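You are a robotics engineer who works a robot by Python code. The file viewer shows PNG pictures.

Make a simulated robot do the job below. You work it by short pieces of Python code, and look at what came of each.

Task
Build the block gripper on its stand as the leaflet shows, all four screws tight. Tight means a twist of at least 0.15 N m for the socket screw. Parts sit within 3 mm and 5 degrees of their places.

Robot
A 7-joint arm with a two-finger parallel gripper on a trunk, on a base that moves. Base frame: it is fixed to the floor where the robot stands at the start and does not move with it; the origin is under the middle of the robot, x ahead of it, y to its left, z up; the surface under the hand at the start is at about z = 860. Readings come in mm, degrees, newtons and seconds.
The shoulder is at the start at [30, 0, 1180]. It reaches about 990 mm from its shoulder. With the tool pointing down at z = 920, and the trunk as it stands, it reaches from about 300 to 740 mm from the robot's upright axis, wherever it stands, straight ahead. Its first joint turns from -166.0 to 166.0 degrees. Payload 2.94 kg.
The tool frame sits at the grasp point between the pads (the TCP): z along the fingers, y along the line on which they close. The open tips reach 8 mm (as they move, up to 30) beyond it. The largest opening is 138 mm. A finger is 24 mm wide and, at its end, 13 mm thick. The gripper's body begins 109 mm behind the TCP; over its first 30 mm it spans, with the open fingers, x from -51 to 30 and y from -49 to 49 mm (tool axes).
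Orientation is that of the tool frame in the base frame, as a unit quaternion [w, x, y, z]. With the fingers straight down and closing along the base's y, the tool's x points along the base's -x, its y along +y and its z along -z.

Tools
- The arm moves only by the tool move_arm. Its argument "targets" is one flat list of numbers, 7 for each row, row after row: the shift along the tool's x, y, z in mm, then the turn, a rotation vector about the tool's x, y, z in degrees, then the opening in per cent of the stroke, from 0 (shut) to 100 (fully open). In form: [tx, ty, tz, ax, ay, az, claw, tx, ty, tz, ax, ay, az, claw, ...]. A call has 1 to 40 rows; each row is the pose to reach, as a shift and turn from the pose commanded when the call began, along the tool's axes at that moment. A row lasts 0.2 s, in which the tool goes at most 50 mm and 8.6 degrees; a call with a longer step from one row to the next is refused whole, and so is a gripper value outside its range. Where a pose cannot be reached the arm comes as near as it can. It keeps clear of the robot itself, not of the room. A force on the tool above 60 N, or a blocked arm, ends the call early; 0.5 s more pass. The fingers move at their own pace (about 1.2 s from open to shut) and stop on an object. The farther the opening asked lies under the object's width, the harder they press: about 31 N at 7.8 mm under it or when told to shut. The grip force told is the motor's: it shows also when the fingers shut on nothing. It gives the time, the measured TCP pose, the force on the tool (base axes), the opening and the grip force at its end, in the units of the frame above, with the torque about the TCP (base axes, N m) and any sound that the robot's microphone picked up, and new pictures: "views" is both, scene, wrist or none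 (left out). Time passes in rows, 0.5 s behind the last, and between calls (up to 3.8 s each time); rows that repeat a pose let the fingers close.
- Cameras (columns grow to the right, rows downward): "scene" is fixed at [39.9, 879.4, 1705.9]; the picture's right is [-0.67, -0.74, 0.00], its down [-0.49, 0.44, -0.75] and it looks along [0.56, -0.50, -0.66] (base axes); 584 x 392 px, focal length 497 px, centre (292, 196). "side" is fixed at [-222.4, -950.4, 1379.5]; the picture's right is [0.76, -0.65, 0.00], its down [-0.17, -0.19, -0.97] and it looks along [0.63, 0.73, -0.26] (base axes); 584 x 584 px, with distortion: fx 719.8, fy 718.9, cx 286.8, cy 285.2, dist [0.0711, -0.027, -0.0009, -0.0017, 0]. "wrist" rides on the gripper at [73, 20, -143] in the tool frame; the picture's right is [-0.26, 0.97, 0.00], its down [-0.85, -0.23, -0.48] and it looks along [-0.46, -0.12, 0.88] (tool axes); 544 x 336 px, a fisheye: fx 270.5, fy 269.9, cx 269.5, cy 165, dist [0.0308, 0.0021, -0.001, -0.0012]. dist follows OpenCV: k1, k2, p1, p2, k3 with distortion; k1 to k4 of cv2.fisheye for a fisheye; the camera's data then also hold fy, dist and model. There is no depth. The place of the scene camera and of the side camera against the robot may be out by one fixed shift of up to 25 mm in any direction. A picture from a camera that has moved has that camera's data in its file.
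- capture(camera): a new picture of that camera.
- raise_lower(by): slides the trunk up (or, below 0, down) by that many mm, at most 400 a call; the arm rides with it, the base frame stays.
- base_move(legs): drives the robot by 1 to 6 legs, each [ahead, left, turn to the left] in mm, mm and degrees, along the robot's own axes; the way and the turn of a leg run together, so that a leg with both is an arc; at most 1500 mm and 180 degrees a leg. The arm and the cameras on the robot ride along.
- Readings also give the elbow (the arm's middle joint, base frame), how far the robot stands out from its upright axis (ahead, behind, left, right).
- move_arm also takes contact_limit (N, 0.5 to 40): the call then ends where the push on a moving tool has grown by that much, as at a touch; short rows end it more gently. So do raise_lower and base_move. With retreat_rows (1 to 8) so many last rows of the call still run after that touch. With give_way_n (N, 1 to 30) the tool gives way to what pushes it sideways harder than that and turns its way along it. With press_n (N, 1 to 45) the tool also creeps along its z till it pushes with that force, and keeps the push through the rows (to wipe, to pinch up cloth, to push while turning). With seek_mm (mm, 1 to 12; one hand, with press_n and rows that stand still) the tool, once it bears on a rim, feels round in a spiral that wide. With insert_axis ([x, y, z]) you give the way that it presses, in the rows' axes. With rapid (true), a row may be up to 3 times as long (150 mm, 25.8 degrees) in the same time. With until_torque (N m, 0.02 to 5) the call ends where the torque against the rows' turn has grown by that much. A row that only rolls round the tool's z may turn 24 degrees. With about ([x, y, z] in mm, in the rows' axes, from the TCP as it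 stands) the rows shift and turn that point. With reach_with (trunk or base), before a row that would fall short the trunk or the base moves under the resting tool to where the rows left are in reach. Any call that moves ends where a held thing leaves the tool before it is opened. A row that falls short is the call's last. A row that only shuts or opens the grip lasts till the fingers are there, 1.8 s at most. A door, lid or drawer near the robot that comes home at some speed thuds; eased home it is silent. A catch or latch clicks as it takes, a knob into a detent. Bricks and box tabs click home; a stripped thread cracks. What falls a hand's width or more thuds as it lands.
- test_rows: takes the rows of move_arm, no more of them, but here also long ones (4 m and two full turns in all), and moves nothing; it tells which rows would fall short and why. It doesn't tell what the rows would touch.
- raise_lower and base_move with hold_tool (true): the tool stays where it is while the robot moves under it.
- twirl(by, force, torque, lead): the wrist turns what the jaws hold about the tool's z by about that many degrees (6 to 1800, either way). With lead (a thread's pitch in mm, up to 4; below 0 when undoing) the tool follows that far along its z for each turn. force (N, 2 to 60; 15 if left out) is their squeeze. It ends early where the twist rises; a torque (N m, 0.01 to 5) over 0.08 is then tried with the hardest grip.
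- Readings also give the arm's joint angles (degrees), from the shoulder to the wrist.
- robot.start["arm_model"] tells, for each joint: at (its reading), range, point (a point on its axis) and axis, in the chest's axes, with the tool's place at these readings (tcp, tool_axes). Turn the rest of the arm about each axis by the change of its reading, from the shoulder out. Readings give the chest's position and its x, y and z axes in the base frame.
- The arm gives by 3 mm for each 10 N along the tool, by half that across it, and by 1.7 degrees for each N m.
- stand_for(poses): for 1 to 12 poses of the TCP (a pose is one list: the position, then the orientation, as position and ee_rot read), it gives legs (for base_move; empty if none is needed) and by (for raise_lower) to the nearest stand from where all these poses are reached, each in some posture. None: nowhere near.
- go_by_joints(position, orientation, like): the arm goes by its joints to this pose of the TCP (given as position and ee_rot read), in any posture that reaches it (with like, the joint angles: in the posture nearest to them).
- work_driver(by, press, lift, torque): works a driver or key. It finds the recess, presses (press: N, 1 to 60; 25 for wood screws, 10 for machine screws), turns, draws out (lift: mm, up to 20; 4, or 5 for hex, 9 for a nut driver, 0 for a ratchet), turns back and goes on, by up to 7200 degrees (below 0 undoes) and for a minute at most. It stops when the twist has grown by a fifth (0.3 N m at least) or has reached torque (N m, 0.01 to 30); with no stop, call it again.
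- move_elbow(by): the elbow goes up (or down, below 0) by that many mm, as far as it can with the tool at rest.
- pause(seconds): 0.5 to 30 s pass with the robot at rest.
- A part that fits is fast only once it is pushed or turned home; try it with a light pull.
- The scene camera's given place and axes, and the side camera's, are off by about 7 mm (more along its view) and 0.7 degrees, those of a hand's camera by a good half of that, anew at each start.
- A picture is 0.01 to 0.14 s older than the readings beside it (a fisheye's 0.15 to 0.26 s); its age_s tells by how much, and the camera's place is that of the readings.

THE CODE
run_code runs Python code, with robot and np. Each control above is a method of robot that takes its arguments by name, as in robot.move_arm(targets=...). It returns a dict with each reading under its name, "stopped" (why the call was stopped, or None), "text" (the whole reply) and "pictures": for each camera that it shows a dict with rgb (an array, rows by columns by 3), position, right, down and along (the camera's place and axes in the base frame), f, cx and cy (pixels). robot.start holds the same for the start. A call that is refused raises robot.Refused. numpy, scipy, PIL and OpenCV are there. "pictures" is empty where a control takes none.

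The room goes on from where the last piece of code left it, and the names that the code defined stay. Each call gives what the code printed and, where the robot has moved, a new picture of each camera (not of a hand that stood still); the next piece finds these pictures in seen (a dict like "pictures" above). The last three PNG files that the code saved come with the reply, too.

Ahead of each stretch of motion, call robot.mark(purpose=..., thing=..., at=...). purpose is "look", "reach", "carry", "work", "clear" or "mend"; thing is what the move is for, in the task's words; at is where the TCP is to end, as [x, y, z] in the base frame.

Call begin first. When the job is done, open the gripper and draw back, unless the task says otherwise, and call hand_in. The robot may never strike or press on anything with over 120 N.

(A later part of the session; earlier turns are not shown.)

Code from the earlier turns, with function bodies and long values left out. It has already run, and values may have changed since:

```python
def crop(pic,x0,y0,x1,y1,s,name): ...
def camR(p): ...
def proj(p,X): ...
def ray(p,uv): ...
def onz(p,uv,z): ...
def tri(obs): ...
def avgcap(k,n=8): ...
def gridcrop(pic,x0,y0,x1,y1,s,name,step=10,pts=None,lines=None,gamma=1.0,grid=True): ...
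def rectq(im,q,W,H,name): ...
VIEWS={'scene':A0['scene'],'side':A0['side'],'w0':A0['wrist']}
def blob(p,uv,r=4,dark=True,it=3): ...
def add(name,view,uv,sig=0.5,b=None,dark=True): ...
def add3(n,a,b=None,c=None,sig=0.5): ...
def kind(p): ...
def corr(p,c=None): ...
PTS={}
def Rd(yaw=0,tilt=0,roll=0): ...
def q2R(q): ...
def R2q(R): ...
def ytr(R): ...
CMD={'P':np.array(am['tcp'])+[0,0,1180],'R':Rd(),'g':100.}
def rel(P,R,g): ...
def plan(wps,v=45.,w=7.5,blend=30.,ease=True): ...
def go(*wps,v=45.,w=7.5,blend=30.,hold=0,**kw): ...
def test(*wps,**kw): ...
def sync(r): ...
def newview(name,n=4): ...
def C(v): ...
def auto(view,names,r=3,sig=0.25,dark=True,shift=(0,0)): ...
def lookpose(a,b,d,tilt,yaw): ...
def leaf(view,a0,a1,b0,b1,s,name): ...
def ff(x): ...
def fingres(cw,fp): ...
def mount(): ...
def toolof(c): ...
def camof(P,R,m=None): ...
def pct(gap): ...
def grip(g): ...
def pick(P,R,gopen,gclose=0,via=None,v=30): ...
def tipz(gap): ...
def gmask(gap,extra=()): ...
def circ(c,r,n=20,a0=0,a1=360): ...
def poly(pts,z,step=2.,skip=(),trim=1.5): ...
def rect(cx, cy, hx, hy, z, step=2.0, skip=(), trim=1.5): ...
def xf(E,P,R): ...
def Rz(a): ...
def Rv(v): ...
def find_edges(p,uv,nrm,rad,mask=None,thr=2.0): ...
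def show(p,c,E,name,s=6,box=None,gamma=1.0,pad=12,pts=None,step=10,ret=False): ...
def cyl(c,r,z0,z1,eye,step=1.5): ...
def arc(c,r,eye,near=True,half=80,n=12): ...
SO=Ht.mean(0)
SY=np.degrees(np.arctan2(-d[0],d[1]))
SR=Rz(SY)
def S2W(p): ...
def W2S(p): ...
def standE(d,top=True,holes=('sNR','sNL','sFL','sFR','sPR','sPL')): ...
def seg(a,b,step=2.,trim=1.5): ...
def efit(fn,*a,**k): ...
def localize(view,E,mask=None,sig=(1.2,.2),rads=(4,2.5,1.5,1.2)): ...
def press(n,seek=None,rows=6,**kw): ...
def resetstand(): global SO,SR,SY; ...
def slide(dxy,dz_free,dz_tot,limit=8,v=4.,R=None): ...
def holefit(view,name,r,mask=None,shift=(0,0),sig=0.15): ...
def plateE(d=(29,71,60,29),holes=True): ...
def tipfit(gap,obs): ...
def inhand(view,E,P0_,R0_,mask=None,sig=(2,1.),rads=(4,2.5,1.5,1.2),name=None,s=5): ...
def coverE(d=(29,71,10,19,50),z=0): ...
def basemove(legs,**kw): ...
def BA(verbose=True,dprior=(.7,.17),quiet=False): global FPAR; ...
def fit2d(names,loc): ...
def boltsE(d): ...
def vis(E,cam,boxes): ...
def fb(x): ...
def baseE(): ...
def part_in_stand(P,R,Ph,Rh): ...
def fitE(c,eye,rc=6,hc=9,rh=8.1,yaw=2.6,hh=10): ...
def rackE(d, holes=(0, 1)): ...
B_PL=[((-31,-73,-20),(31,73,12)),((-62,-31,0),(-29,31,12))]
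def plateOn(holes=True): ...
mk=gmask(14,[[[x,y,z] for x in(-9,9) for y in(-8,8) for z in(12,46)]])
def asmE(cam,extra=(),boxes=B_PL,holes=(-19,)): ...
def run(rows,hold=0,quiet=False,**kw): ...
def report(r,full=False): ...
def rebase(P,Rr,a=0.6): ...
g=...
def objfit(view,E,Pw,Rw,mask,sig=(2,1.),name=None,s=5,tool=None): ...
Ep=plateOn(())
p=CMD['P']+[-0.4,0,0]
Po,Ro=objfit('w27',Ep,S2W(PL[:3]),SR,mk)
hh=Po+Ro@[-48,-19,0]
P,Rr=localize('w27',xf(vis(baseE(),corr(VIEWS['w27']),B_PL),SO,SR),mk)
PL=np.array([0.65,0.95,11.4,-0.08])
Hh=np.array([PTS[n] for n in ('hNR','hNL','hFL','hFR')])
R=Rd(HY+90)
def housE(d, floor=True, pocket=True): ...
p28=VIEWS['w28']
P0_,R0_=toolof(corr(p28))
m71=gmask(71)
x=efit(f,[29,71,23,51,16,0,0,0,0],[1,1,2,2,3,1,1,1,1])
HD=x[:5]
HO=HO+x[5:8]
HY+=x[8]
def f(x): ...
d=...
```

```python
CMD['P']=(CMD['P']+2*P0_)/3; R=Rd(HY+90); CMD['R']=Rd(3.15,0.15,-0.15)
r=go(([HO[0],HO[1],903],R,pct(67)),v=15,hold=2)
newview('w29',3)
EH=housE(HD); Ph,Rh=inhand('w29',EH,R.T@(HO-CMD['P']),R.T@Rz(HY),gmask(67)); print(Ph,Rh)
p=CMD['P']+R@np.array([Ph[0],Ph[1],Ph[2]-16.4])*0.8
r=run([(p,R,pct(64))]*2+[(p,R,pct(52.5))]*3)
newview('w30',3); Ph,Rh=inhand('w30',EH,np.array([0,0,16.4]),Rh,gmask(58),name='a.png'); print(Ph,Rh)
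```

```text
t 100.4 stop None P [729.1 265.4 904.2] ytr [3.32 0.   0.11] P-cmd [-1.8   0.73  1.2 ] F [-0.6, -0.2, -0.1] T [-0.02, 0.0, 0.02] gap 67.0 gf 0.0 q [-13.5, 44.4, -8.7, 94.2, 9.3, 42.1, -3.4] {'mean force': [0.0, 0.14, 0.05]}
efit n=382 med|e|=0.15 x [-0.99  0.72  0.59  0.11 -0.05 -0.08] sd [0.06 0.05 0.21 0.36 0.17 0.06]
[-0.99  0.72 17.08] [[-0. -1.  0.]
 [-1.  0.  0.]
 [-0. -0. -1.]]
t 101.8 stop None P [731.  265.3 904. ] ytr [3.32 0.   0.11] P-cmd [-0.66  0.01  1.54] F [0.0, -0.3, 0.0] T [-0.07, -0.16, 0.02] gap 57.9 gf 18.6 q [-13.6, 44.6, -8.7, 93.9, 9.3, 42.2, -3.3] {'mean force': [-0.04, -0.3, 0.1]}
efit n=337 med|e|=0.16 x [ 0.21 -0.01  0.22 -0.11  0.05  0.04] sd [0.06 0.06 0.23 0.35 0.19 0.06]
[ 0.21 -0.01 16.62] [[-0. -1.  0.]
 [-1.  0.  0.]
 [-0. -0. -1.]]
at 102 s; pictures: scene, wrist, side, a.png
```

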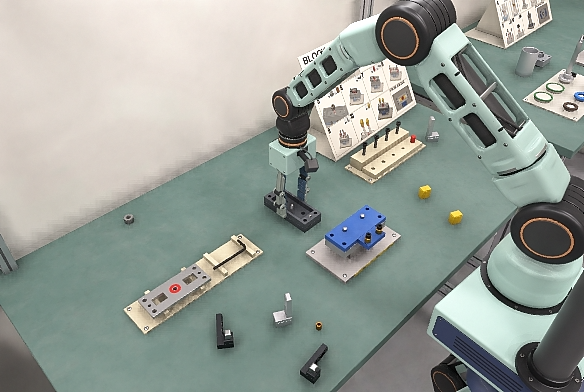

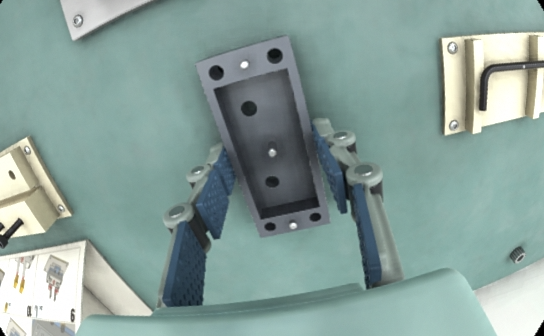

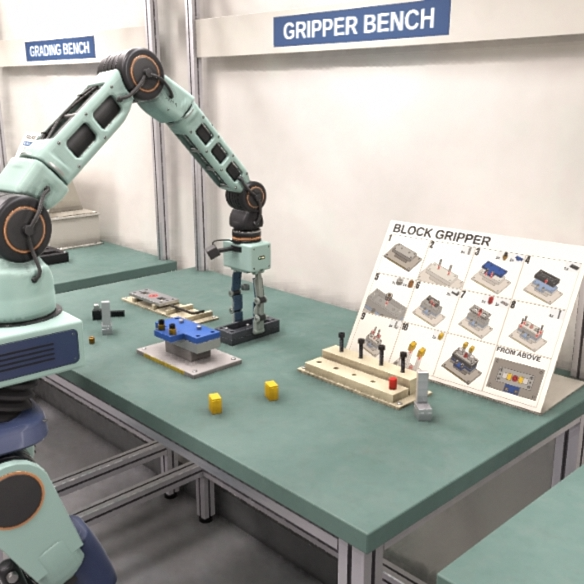

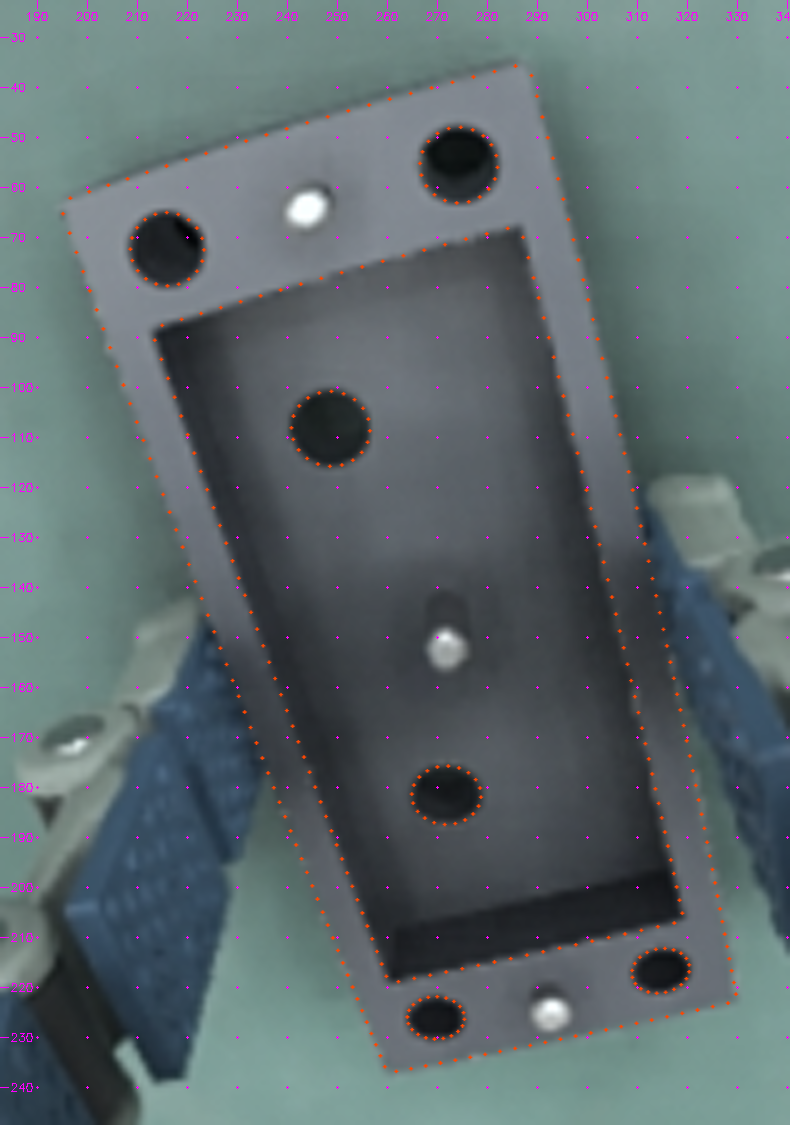

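```python
g=CMD['g']; R=Rd(SY+90); Tp=S2W([0.3,0.3,0])
robot.mark(purpose='carry',thing='housing onto the pins',at=[Tp[0],Tp[1],970])
r=go((CMD['P']+[0,0,70],None,g),([680,255,1012],Rd(25),g),([Tp[0]+3,Tp[1],1010],R,g),([Tp[0],Tp[1],995],R,g),([Tp[0],Tp[1],981],R,g),v=35,hold=3)
newview('w31',4); m58=gmask(58)
Ph,Rh=inhand('w31',EH,Ph,Rh,m58); print(Ph,Rh)
hb=[((-31,-73,20),(31,73,54))]
cam=corr(VIEWS['w31']); Eb=xf(vis(baseE(),cam,B_PL+hb),SO,SR)
P,Rr=localize('w31',Eb,m58); p_,Rs=part_in_stand(P,Rr,Ph,Rh)
show(VIEWS['w31'],VIEWS['w31']['cam'],np.vstack([Eb,xf(vis(xf(plateOn(()),PL[:3],Rz(PL[3])),cam,hb),SO,SR)]),'a.png',5)
```

```text
t 105.9 stop None P [550.2 233.7 982.4] ytr [92.59 -0.   -0.16] P-cmd [-1.72  0.73  1.4 ] F [-0.5, 0.1, -4.6] T [0.0, 0.02, -0.03] gap 57.9 gf 18.7 q [1.3, 14.4, 7.7, 130.6, -3.6, 35.1, -83.9] {'mean force': [0.09, 0.06, -4.72]}
efit n=334 med|e|=0.19 x [ 0.06  0.16 -0.35  0.25  0.17  0.04] sd [0.11 0.06 0.25 0.37 0.19 0.06]
[ 0.26  0.15 16.27] [[-0. -1. -0.]
 [-1.  0.  0.]
 [-0.  0. -1.]]
efit n=80 med|e|=0.11 x [-0.39 -1.18 -0.31 -0.01  0.04  0.05] sd [0.57 0.42 0.58 0.2  0.23 0.13]
w31 tool [551.56 231.82 981.42] ytr [92.66 -0.15  0.02] in stand [-0.11 -0.83 67.77] est-cmd [-0.36 -1.15  0.42]
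part in stand [-0.26 -1.14 51.5 ] rot [-0.31 -0.23  0.02]
at 106 s; pictures: scene, wrist, side, a.png
```

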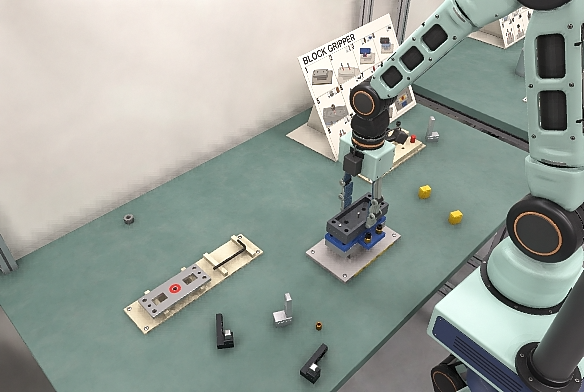

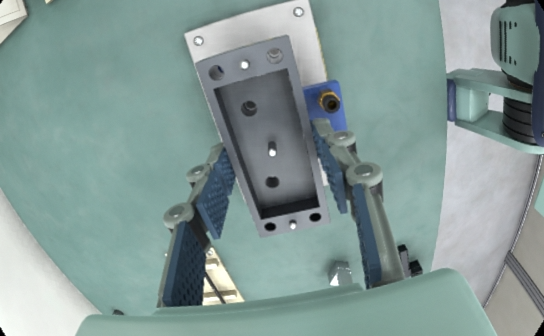

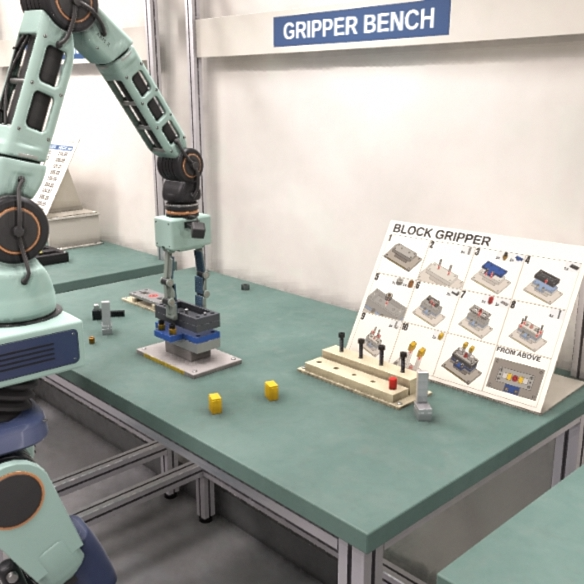

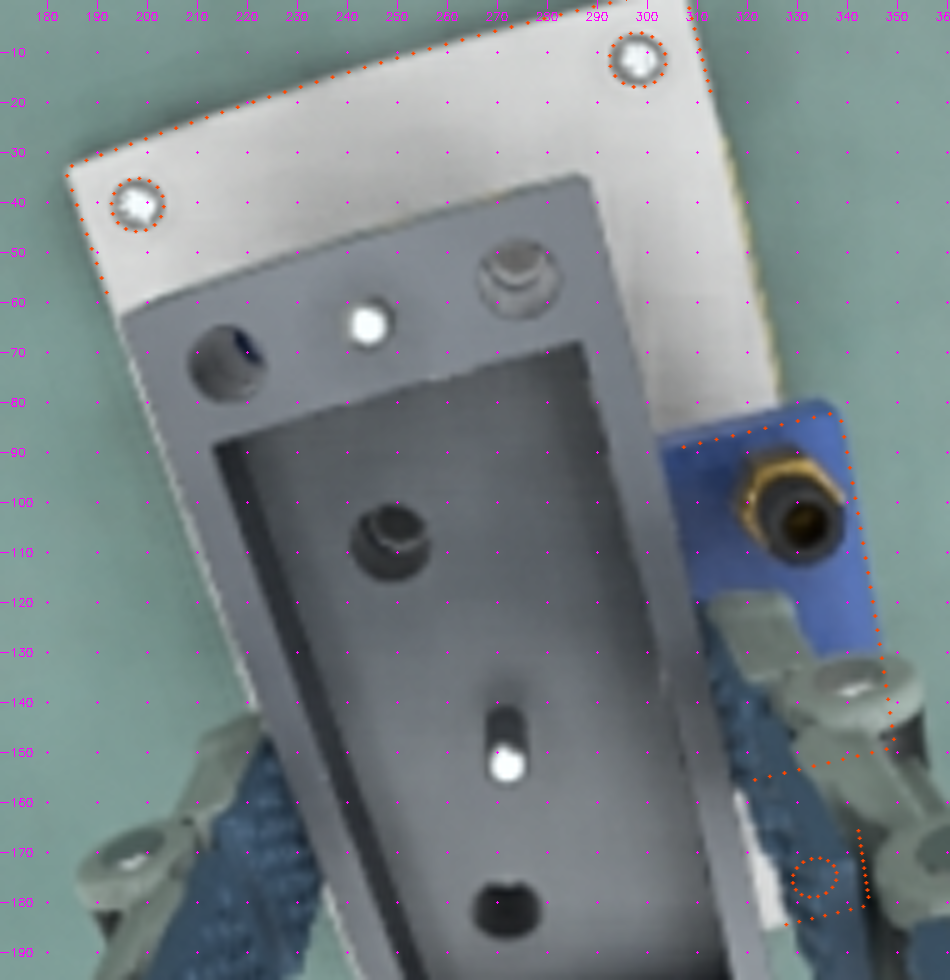

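```python
for v in ('w26','w27'):
    c=VIEWS[v]['cam']
    for sy in (-1,1):
        x=efit(lambda x:[(VIEWS[v],c,xf(circ([8+x[0],30*sy+x[1],15.5],x[2],20,-100,100),SO,SR),None)],[0.5,0.5,4.7],[1,1,.2],rads=(2,1.5,1.2))
Et=np.vstack([seg([-60,-29,0],[-33,-29,0]),seg([-60,-29,0],[-60,-2,0]),circ([-48,-19,19.6],6,16,0,180)])
E=np.vstack([Eb,xf(xf(Et,PL[:3],Rz(PL[3])),SO,SR)])
P,Rr=localize('w31',E,m58); p_,Rs=part_in_stand(P,Rr,Ph,Rh)
SD={k:avgcap(k,4) for k in ('scene','side')}
def f(x):
    E=np.vstack([circ([-18,61,0],4.5),circ([18,61,0],4.5),seg([-29,71,0],[29,71,0]),seg([-29,71,-28],[29,71,-28]),seg([29,71,0],[29,20,0])])
    E2=np.vstack([seg([29,-71,0],[29,-71,-28]),seg([-29,71,0],[-29,71,-28])])
    return [(SD['scene'],C(SD['scene']),xf(xf(E,x[:3],np.eye(3)),SO,SR),None),(SD['side'],C(SD['side']),xf(xf(E2,x[:3],np.eye(3)),SO,SR),None)]
x=efit(f,p_,[1,1,.3],rads=(1.5,1.2))
```

```text
efit n=20 med|e|=0.08 x [2.54 0.15 4.77] sd [0.33 0.2  0.2 ]
efit n=20 med|e|=0.07 x [2.67 1.43 3.98] sd [0.4  0.19 0.24]
efit n=20 med|e|=0.14 x [2.53 0.04 4.62] sd [0.4  0.26 0.24]
efit n=20 med|e|=0.18 x [2.72 1.05 4.39] sd [0.39 0.22 0.25]
efit n=120 med|e|=0.12 x [ 0.03 -1.22 -0.35  0.01  0.22  0.04] sd [0.32 0.35 0.55 0.18 0.21 0.12]
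w31 tool [551.98 231.78 981.37] ytr [92.65 -0.12  0.2 ] in stand [ 0.3  -0.89 67.72] est-cmd [ 0.06 -1.19  0.37]
part in stand [ 0.1  -1.19 51.45] rot [-0.29 -0.05  0.01]
efit n=151 med|e|=0.08 x [ 0.04 -1.1  50.91] sd [0.22 0.28 0.37]
at 106 s; pictures: none, as the robot has not moved
```

```python
d=SR@[0.2,1.2,0]
r=slide(d[:2],6,15,limit=8,v=3)
newview('w32',3)
Ph,Rh=inhand('w32',EH,Ph,Rh,m58)
cam=corr(VIEWS['w32']); B_H=[((-31,-73,-20),(31,73,42)),((-62,-31,0),(-29,31,12))]
E=np.vstack([xf(vis(baseE(),cam,B_H),SO,SR),xf(xf(Et,PL[:3],Rz(PL[3])),SO,SR)])
P,Rr=localize('w32',E,m58); p_,Rs=part_in_stand(P,Rr,Ph,Rh)
```

```text
t 107.8 stop stopped in row 6: the force on the tool changed by as much as was asked; the commanded pose now lies on the row's line, as far along as the tool got P [552.2 233.9 971.5] ytr [92.59 -0.    0.  ] P-cmd [ 0.14 -0.27  0.  ] F [-0.5, 0.2, -2.0] T [-0.11, 0.07, 0.01] gap 57.9 gf 18.7 q [1.0, 16.0, 7.7, 130.7, -4.1, 33.5, -83.2] {}
efit n=333 med|e|=0.17 x [ 0.23  0.   -0.43 -0.08  0.07  0.01] sd [0.1  0.06 0.23 0.37 0.19 0.06]
efit n=111 med|e|=0.13 x [ 1.01 -1.26 -0.45  0.01  0.21 -0.02] sd [0.41 0.33 0.59 0.19 0.27 0.12]
w32 tool [552.45 233.45 970.6 ] ytr [92.63 -0.16  0.25] in stand [ 0.85  0.76 56.95] est-cmd [ 0.38 -0.72 -0.9 ]
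part in stand [ 0.63  0.22 41.11] rot [-0.39  0.08 -0.02]
at 108 s; pictures: scene, wrist, side
```

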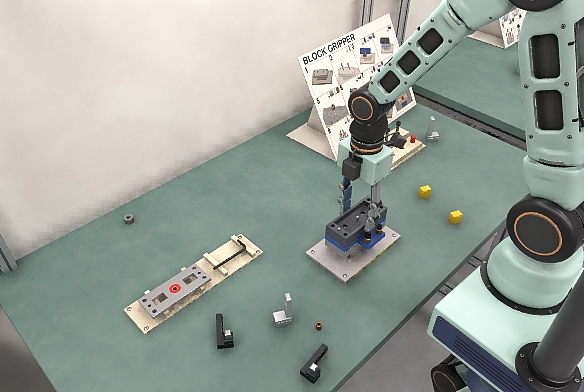

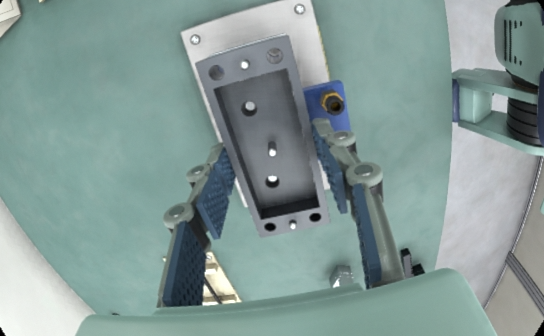

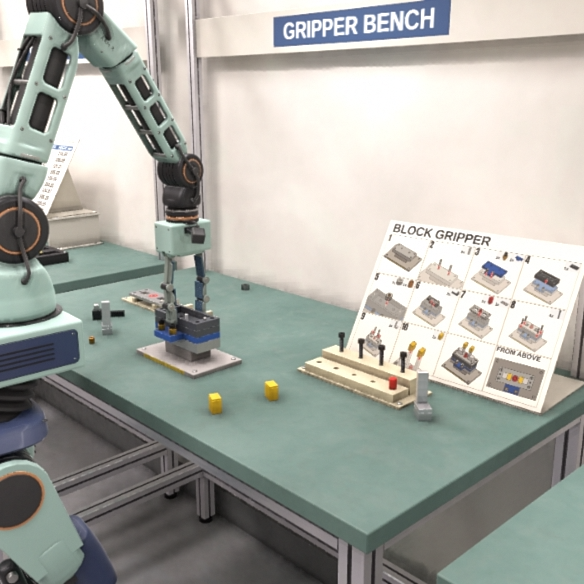

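```python
S=C('scene')
print('rackA bar end',onz(S,(324.5,345.3),870),'fingL foot',[onz(S,uv,875).round() for uv in ((272.3,312.3),(275.5,321.7),(291.8,317.3))])
CMD['P']=P.copy(); CMD['R']=Rd(SY+90,-0.05,0.05)
p=CMD['P']+[0,0,-2]; R=CMD['R']
r=run([(p,R,g)]*3+[(p+[0,0,1],R,pct(63.5))]*2)
b=PTS['bush']; R=Rd(SY)
robot.mark(purpose='reach',thing='bronze bush',at=[b[0],b[1],890])
go((CMD['P']+[0,0,30],None,pct(63.5)),([490,330,1010],Rd(45),pct(40)),([b[0],b[1]-10,975],R,pct(24)),([b[0],b[1],935],R,pct(24)),([b[0],b[1],908],R,pct(24)),hold=2)
newview('w33',6)
gridcrop(VIEWS['w33'],0,0,544,336,3,'a.png',step=20,pts=proj(corr(VIEWS['w33']),np.array(list(PTS.values()))))
gridcrop(VIEWS['w33'],240,110,305,175,14,'b.png',step=5,gamma=.7)
```

```text
rackA bar end [404.91 472.04 870.  ] fingL foot [array([525., 500., 875.]), array([504., 510., 875.]), array([490., 479., 875.])]
t 108.9 stop None P [552.  235.3 970.4] ytr [92.59 -0.    0.  ] P-cmd [-0.45  1.85  0.8 ] F [-0.2, 0.6, 0.3] T [-0.01, -0.01, -0.02] gap 63.6 gf 0.0 q [1.0, 16.2, 7.7, 130.8, -4.1, 33.3, -83.2] {}
t 112.7 stop None P [444.2 447.9 909.2] ytr [ 2.64  0.11 -0.  ] P-cmd [-2.09  0.03  1.2 ] F [-0.5, 0.0, 0.3] T [0.03, 0.01, 0.01] gap 23.2 gf 0.1 q [-39.3, 25.2, 7.4, 132.8, -8.4, 22.3, 50.7] {'mean force': [0.25, -0.22, -0.3]}
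at 113 s; pictures: scene, wrist, side, a.png, b.png
```

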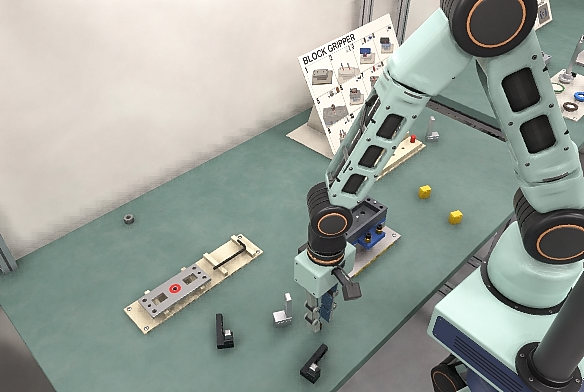

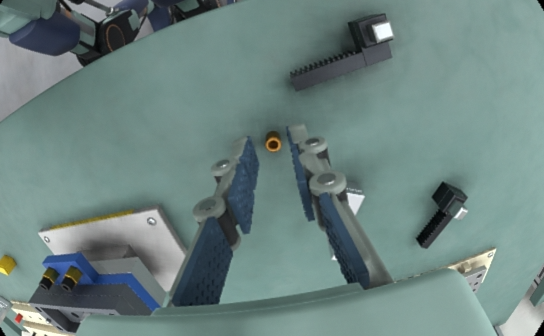

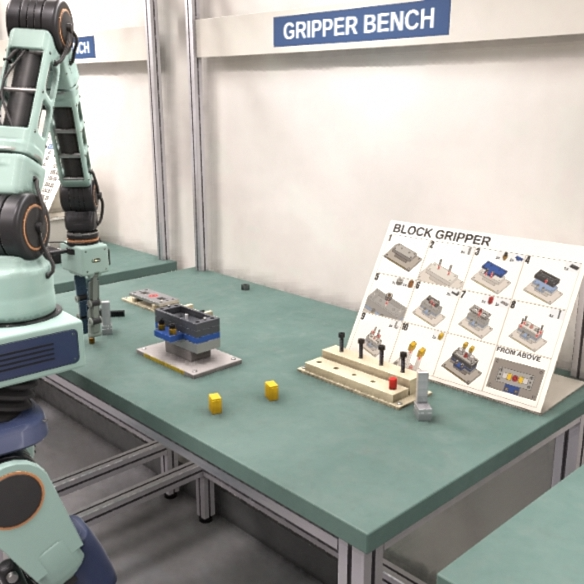

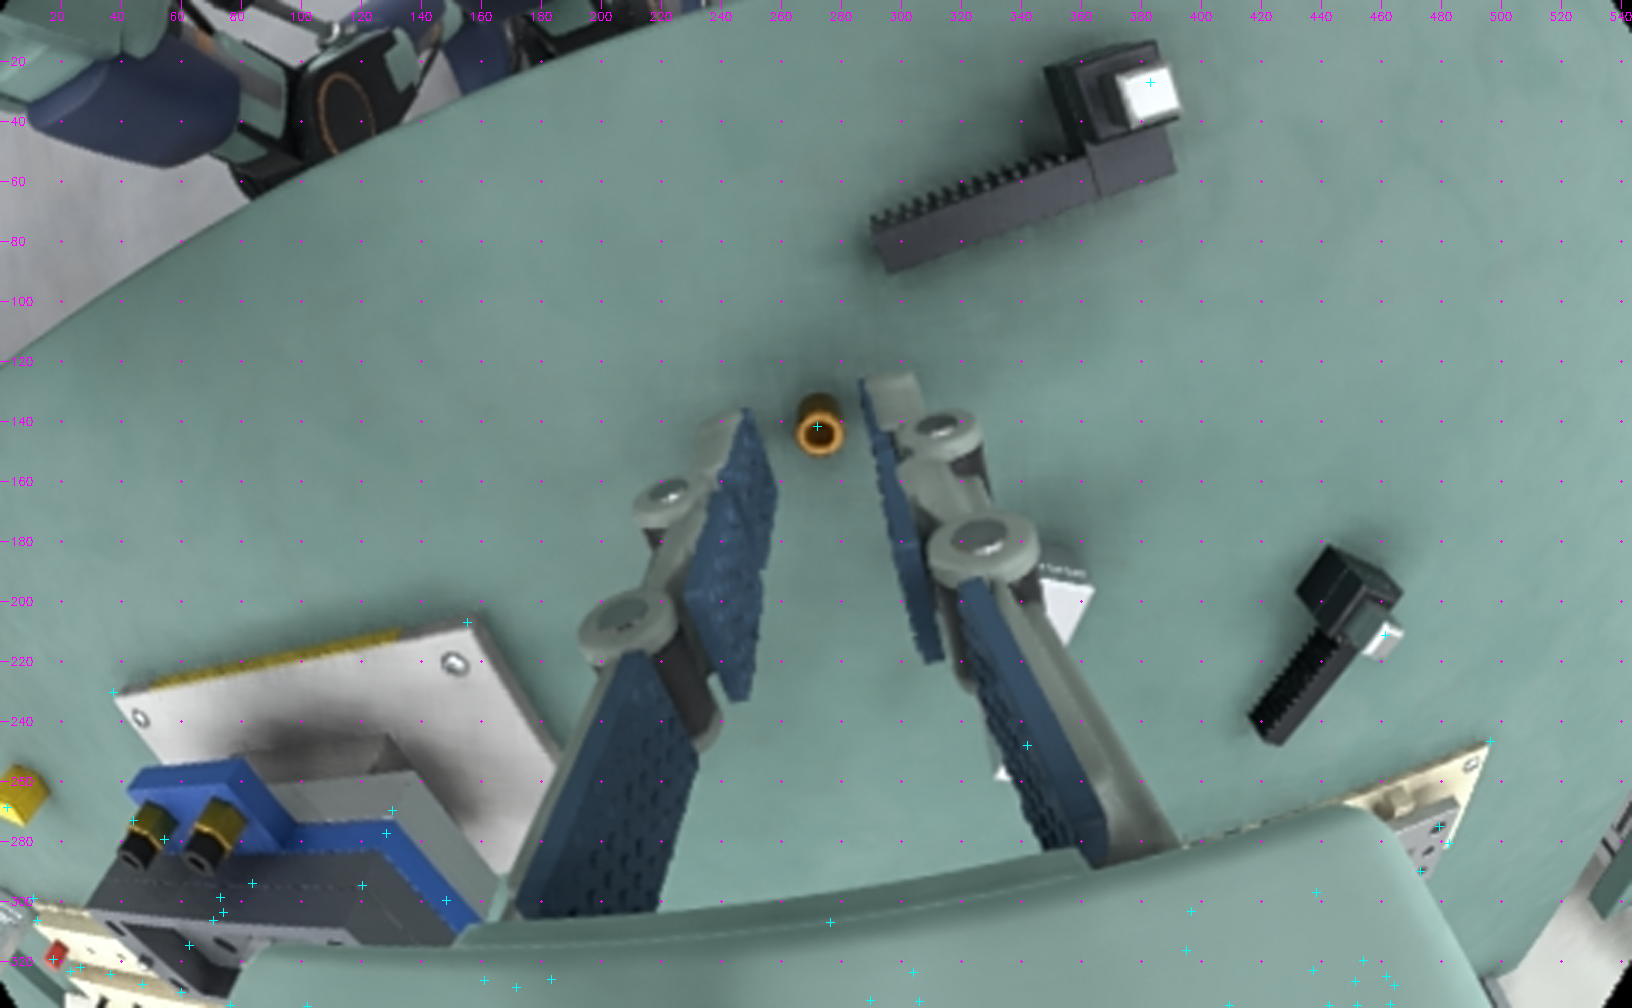

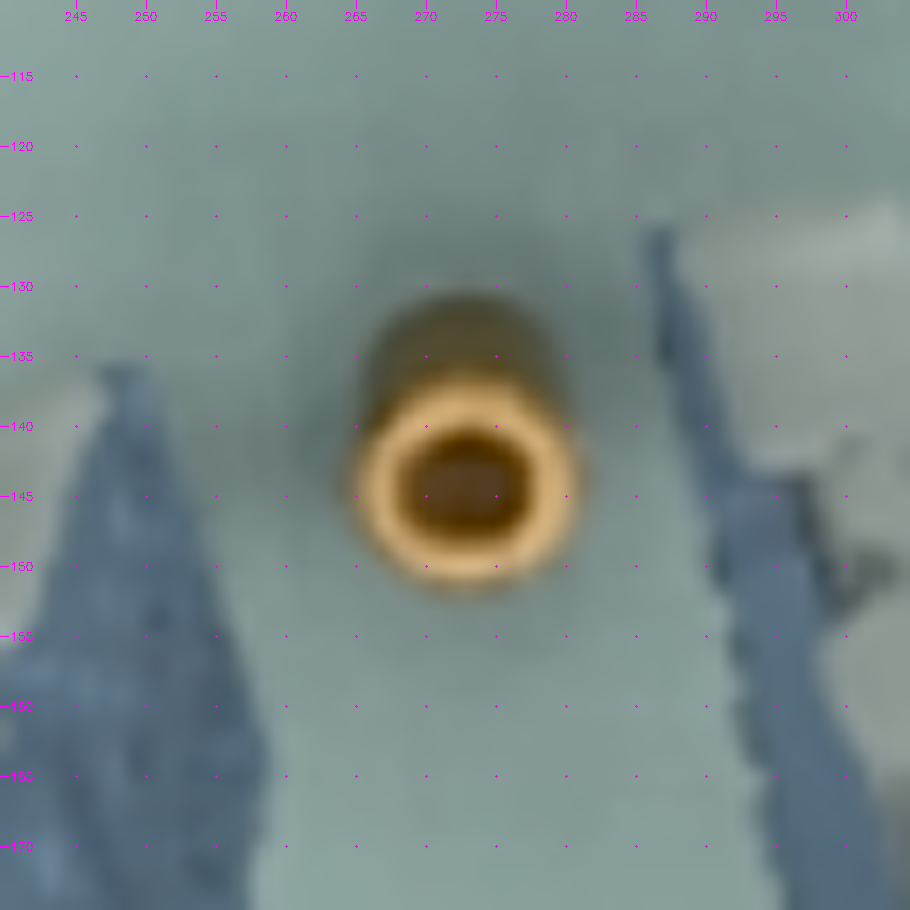

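```python
m=mount()
def ringE(x,ro,ri,h,ztop):
    c=[x[0],x[1]]; return np.vstack([circ([*c,ztop],ro,28),circ([*c,ztop],ri,20),arc([*c,ztop+h],ro,m['position'],True,70,12)])
cam=corr(VIEWS['w33']); Eb=xf(vis(baseE(),cam,B_H),SO,SR); P,Rr=localize('w33',Eb,gmask(23))
zt=(Rr.T@(b-P))[2]
x=efit(lambda x:[(VIEWS['w33'],m,ringE(x,x[2],x[3],x[4],zt),None)],[-1.5,0,6,3.5,13],[2,2,1,1,2]); BU=x[2:]; print(zt,Rr.T@(b-P))
tgt=P+Rr@np.array([x[0],x[1],zt]); print(tgt)
CMD['P']=(CMD['P']+2*P)/3
r=go(([tgt[0],tgt[1],890.5],R,pct(21)),v=10,hold=2)
newview('w34',3)
zt=r['position'][2]-0.8-871.4
x=efit(lambda x:[(VIEWS['w34'],m,ringE(x,*BU,x[2]),None)],[0,0,zt],[2,2,.5])
```

```text
efit n=74 med|e|=0.11 x [-2.12  0.02 -0.22  0.49  0.02  0.18] sd [0.95 0.54 1.26 0.18 0.21 0.15]
w33 tool [443.8  447.7  908.56] ytr [2.74 0.08 0.53] in stand [-97.8  219.79  -5.09] est-cmd [-2.49 -0.17  0.56]
efit n=60 med|e|=0.12 x [-2.5   0.14  5.43  3.55 14.62] sd [0.13 0.11 0.11 0.13 0.75]
37.14243216686505 [-2.44 -0.3  37.14]
[446.33 448.3  871.42]
t 113.9 stop None P [447.3 447.2 891.2] ytr [ 2.64  0.11 -0.  ] P-cmd [ 0.97 -1.1   0.7 ] F [0.2, -0.1, 0.2] T [0.01, 0.0, -0.04] gap 21.0 gf 0.0 q [-39.8, 28.3, 6.4, 132.4, -9.1, 19.6, 51.0] {'mean force': [-0.35, -0.06, -0.01]}
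efit n=59 med|e|=0.17 x [ 0.6   0.68 19.  ] sd [0.25 0.13 0.49]
at 114 s; pictures: scene, wrist, side
```

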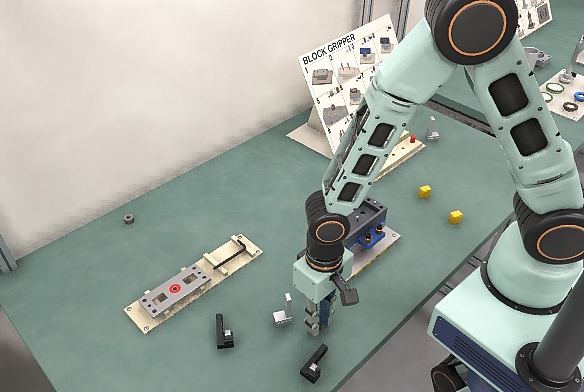

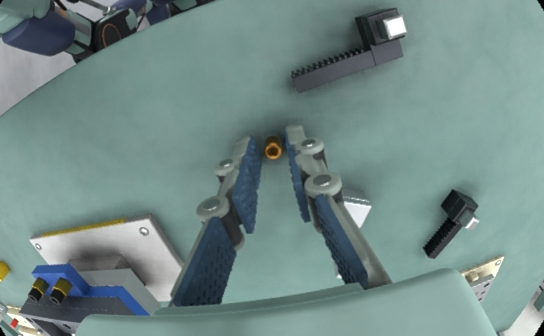

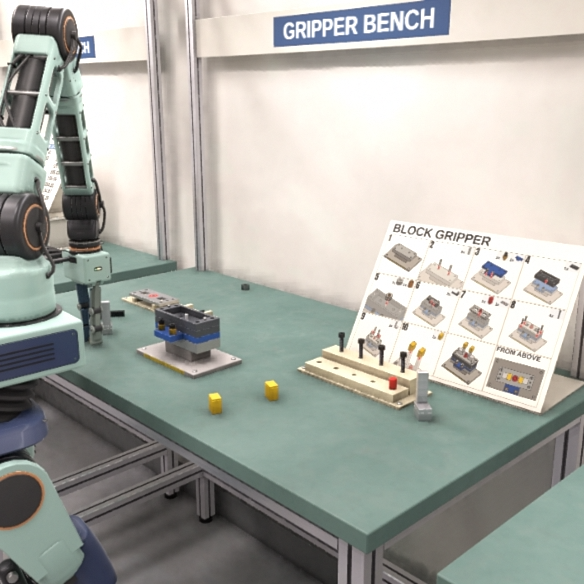

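```python
p=CMD['P']+[0,0.4,0]
r=run([(p,R,pct(15))]+[(p,R,pct(6.5))]*3)
if 10<r['finger_gap']<12.5:
    g=CMD['g']; Tp=S2W([0.5,0.3,0])
    robot.mark(purpose='carry',thing='bush onto the shaft',at=[Tp[0],Tp[1],972])
    go((CMD['P']+[0,0,70],R,g),([480,370,1012],R,g),([Tp[0],Tp[1],1010],R,g),([Tp[0],Tp[1],991],R,g),v=40,hold=3)
    newview('w35',4); mk=gmask(11)
    cam=corr(VIEWS['w35']); Eb=xf(vis(baseE(),cam,B_H),SO,SR); P,Rr=localize('w35',Eb,mk)
    Po,Ro=objfit('w35',housE(HD,False),S2W([0.5,0.3,40]),SR,mk,name='a.png'); part_in_stand(P,Rr,Po,Ro); print('shaft top in tool',Po+Ro@[0,0,-1.5])
    xb=efit(lambda x:[(VIEWS['w35'],m,ringE(x,*BU,x[2]),None)],[0.6,0,19],[2,2,.3],rads=(2,1.5,1.2))
    show(VIEWS['w35'],m,np.vstack([ringE(xb,*BU,xb[2]),xf(circ([0,0,-1.5],3),Po,Ro)]),'b.png',14,gamma=.7,step=5,pad=20)
```

```text
t 115.6 stop None P [447.2 448.7 891.4] ytr [ 2.64  0.11 -0.  ] P-cmd [ 0.87 -0.    0.9 ] F [0.3, 0.8, -0.8] T [0.02, -0.01, -0.02] gap 11.2 gf 15.5 q [-40.0, 28.3, 6.4, 132.3, -9.1, 19.7, 51.2] {'mean force': [0.07, 0.18, 0.15]}
t 118.4 stop None P [552.9 232.6 989.5] ytr [ 2.64  0.11 -0.  ] P-cmd [ 0.78 -0.38 -1.5 ] F [-0.3, -0.3, 0.3] T [0.01, 0.02, 0.0] gap 11.2 gf 16.3 q [-7.4, 13.2, -1.9, 130.1, 0.8, 36.5, 1.9] {'mean force': [0.38, 0.07, -0.22]}
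efit n=104 med|e|=0.10 x [-0.48 -0.51 -0.96 -0.03  0.02  0.03] sd [0.43 0.56 0.32 0.2  0.2  0.07]
w35 tool [552.25 232.68 990.01] ytr [2.64 0.13 0.03] in stand [ 0.61 -0.01 76.36] est-cmd [ 0.13 -0.3  -0.99]
efit n=284 med|e|=0.13 x [ 0.12  0.96 -0.7   0.29  0.17  0.  ] sd [0.09 0.12 0.19 0.32 0.32 0.12]
part in stand [ 0.38  1.26 40.7 ] rot [-0.29  0.17 -0.  ]
shaft top in tool [ 0.32  1.23 37.16]
efit n=50 med|e|=0.26 x [-0.07 -0.83 19.  ] sd [0.25 0.17 0.3 ]
at 118 s; pictures: scene, wrist, side, a.png, b.png
```

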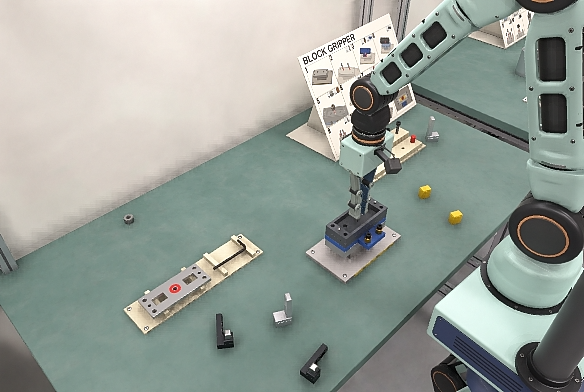

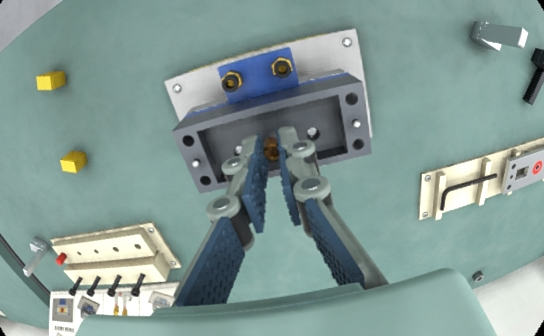

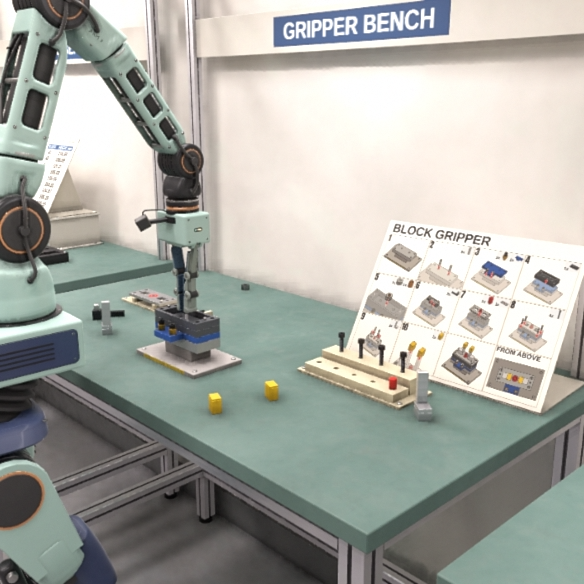

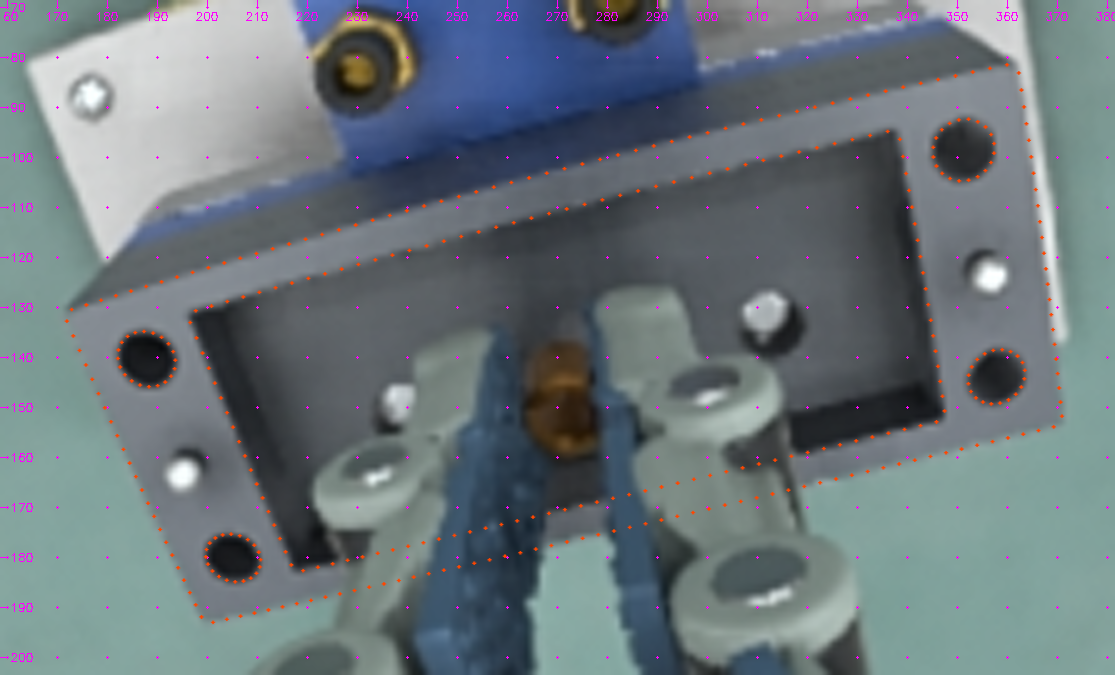

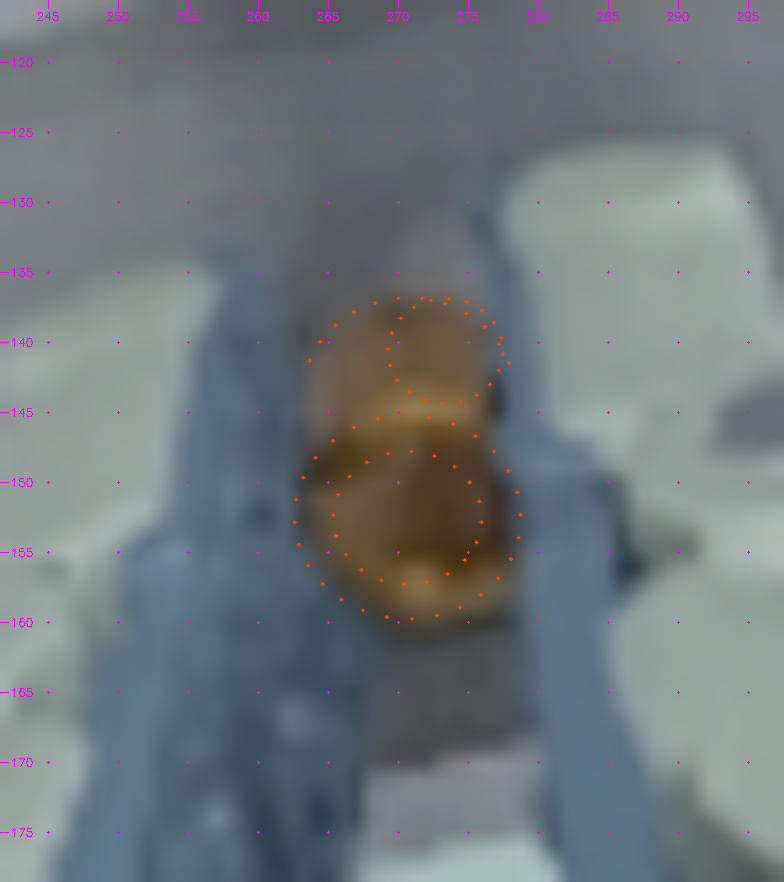

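```python
HS=np.array([0.4,1.0,40.5])
r=slide((-0.1,1.1),4.5,21.5,limit=6,v=3.5)
newview('w36',3)
cam=corr(VIEWS['w36']); P,Rr=localize('w36',xf(vis(baseE(),cam,B_H),SO,SR),mk)
Po,Ro=objfit('w36',housE(HD,False),S2W(HS),SR,mk); part_in_stand(P,Rr,Po,Ro); print('shaft top in tool',Po+Ro@[0,0,-1.5],'floor',Po[2]+HD[4])
gridcrop(VIEWS['w36'],240,110,305,175,14,'b.png',step=5,gamma=.6)
```

```text
t 120.7 stop stopped in row 8: the force on the tool changed by as much as was asked; the commanded pose now lies on the row's line, as far along as the tool got P [551.3 234.9 973.2] ytr [ 2.64  0.11 -0.  ] P-cmd [-0.72  0.82  0.  ] F [-0.3, -0.5, -0.5] T [0.0, -0.01, -0.06] gap 11.2 gf 16.0 q [-7.5, 15.7, -1.7, 130.7, 0.9, 33.5, 2.1] {}
efit n=83 med|e|=0.12 x [ 0.16  0.76 -0.86  0.06 -0.01  0.01] sd [0.37 0.65 0.35 0.27 0.19 0.07]
w36 tool [552.42 234.04 972.21] ytr [2.63 0.1  0.15] in stand [ 0.85  1.35 58.56] est-cmd [ 0.4  -0.03 -0.99]
efit n=273 med|e|=0.14 x [-0.37  0.12 -0.05  0.23  0.01  0.01] sd [0.09 0.12 0.17 0.29 0.3  0.12]
part in stand [ 0.77  1.12 40.55] rot [-0.23  0.01 -0.01]
shaft top in tool [ 0.11 -0.29 19.51] floor 32.41060497796043
at 121 s; pictures: scene, wrist, side, b.png
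```

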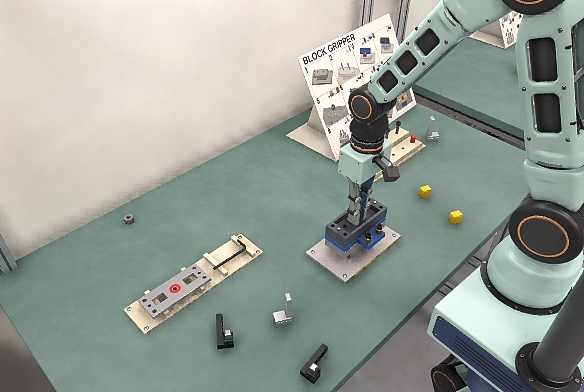

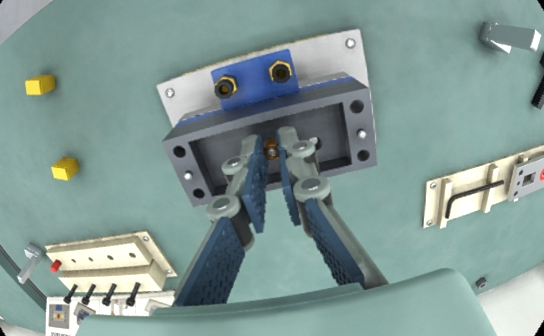

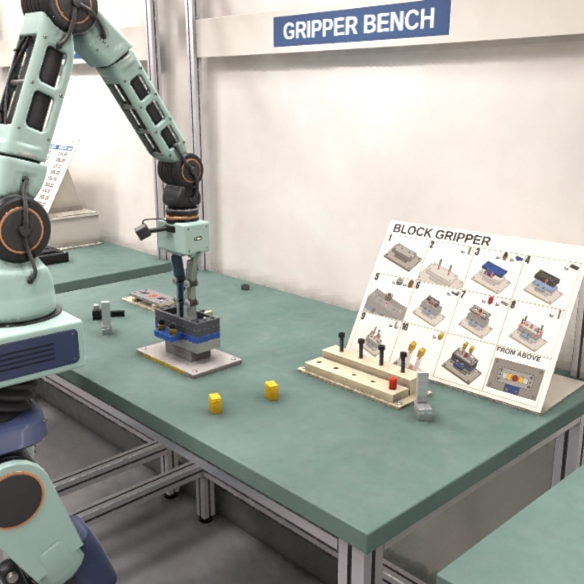

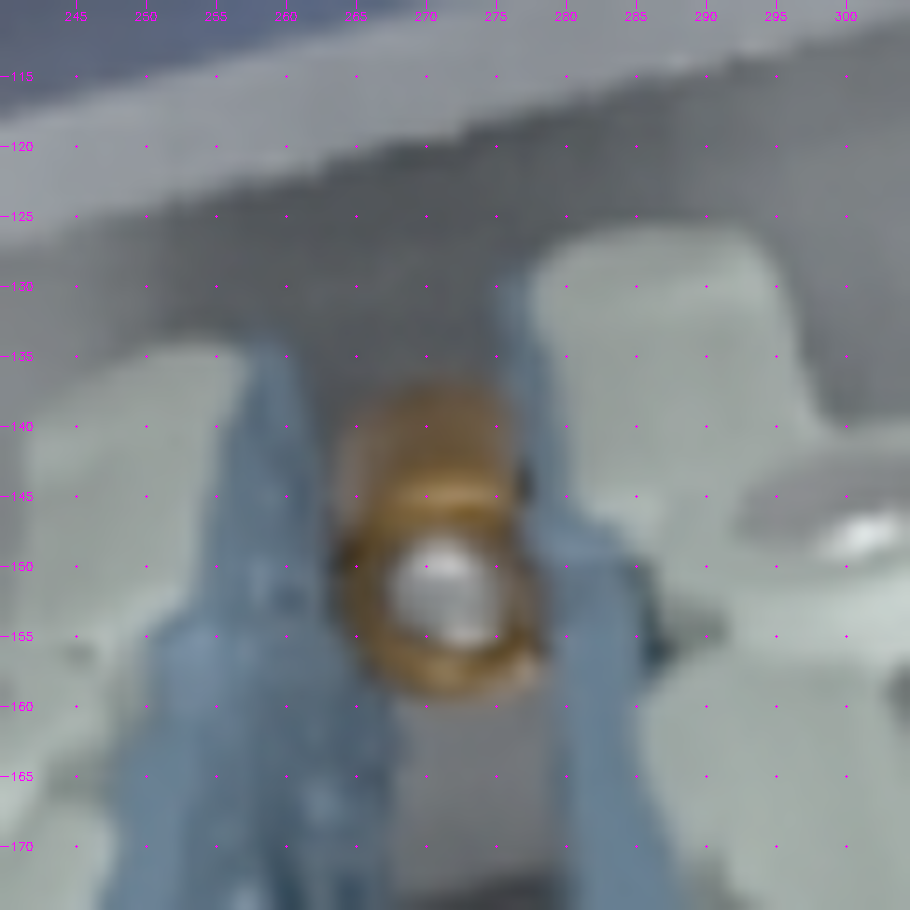

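```python
HS=np.array([0.6,1.1,40.5]); CMD['P']=(CMD['P']+P)/2
robot.mark(purpose='clear',thing='bush',at=list(P+[0,0,40]))
run([grip(pct(19))]*2,quiet=True)
pn=PTS['pinion']; R=Rd(SY,5)
robot.mark(purpose='reach',thing='pinion',at=[pn[0],pn[1],891])
go((CMD['P']+[0,0,40],None,pct(19)),([800,262,1000],Rd(SY,3),pct(36)),([pn[0]-58-4,pn[1]-305,935],R,pct(36)))
r=basemove([[58,305,0]])
newview('w37',6)
gridcrop(VIEWS['w37'],235,100,315,175,14,'b.png',step=5,gamma=.8,pts=proj(corr(VIEWS['w37']),pn))
```

```text
t 124.1 stop None P [908.3 277.8 936.8] ytr [2.52 4.82 0.01] P-cmd [1.06 0.28 1.8 ] F [0.2, 0.5, -0.9] T [-0.03, 0.02, -0.01] gap 35.2 gf 0.1 q [-7.2, 67.7, -1.3, 40.7, 0.9, 66.9, 3.5] {}
None
t 127.7 stop None P [969.9 584.1 937.3] ytr [ 2.3   4.93 -0.21] P-cmd [0. 0. 0.] F [-0.5, -0.1, -0.2] T [-0.01, -0.02, 0.0] gap 35.2 gf 0.0 q [-7.2, 67.4, -1.3, 41.1, 0.9, 66.5, 3.5] {'mean force': [-0.04, 0.1, 0.0]}
[229.8, 511.9, -0.6] [232.1, 508.4, 1180.5]
at 128 s; pictures: scene, wrist, side, b.png
```

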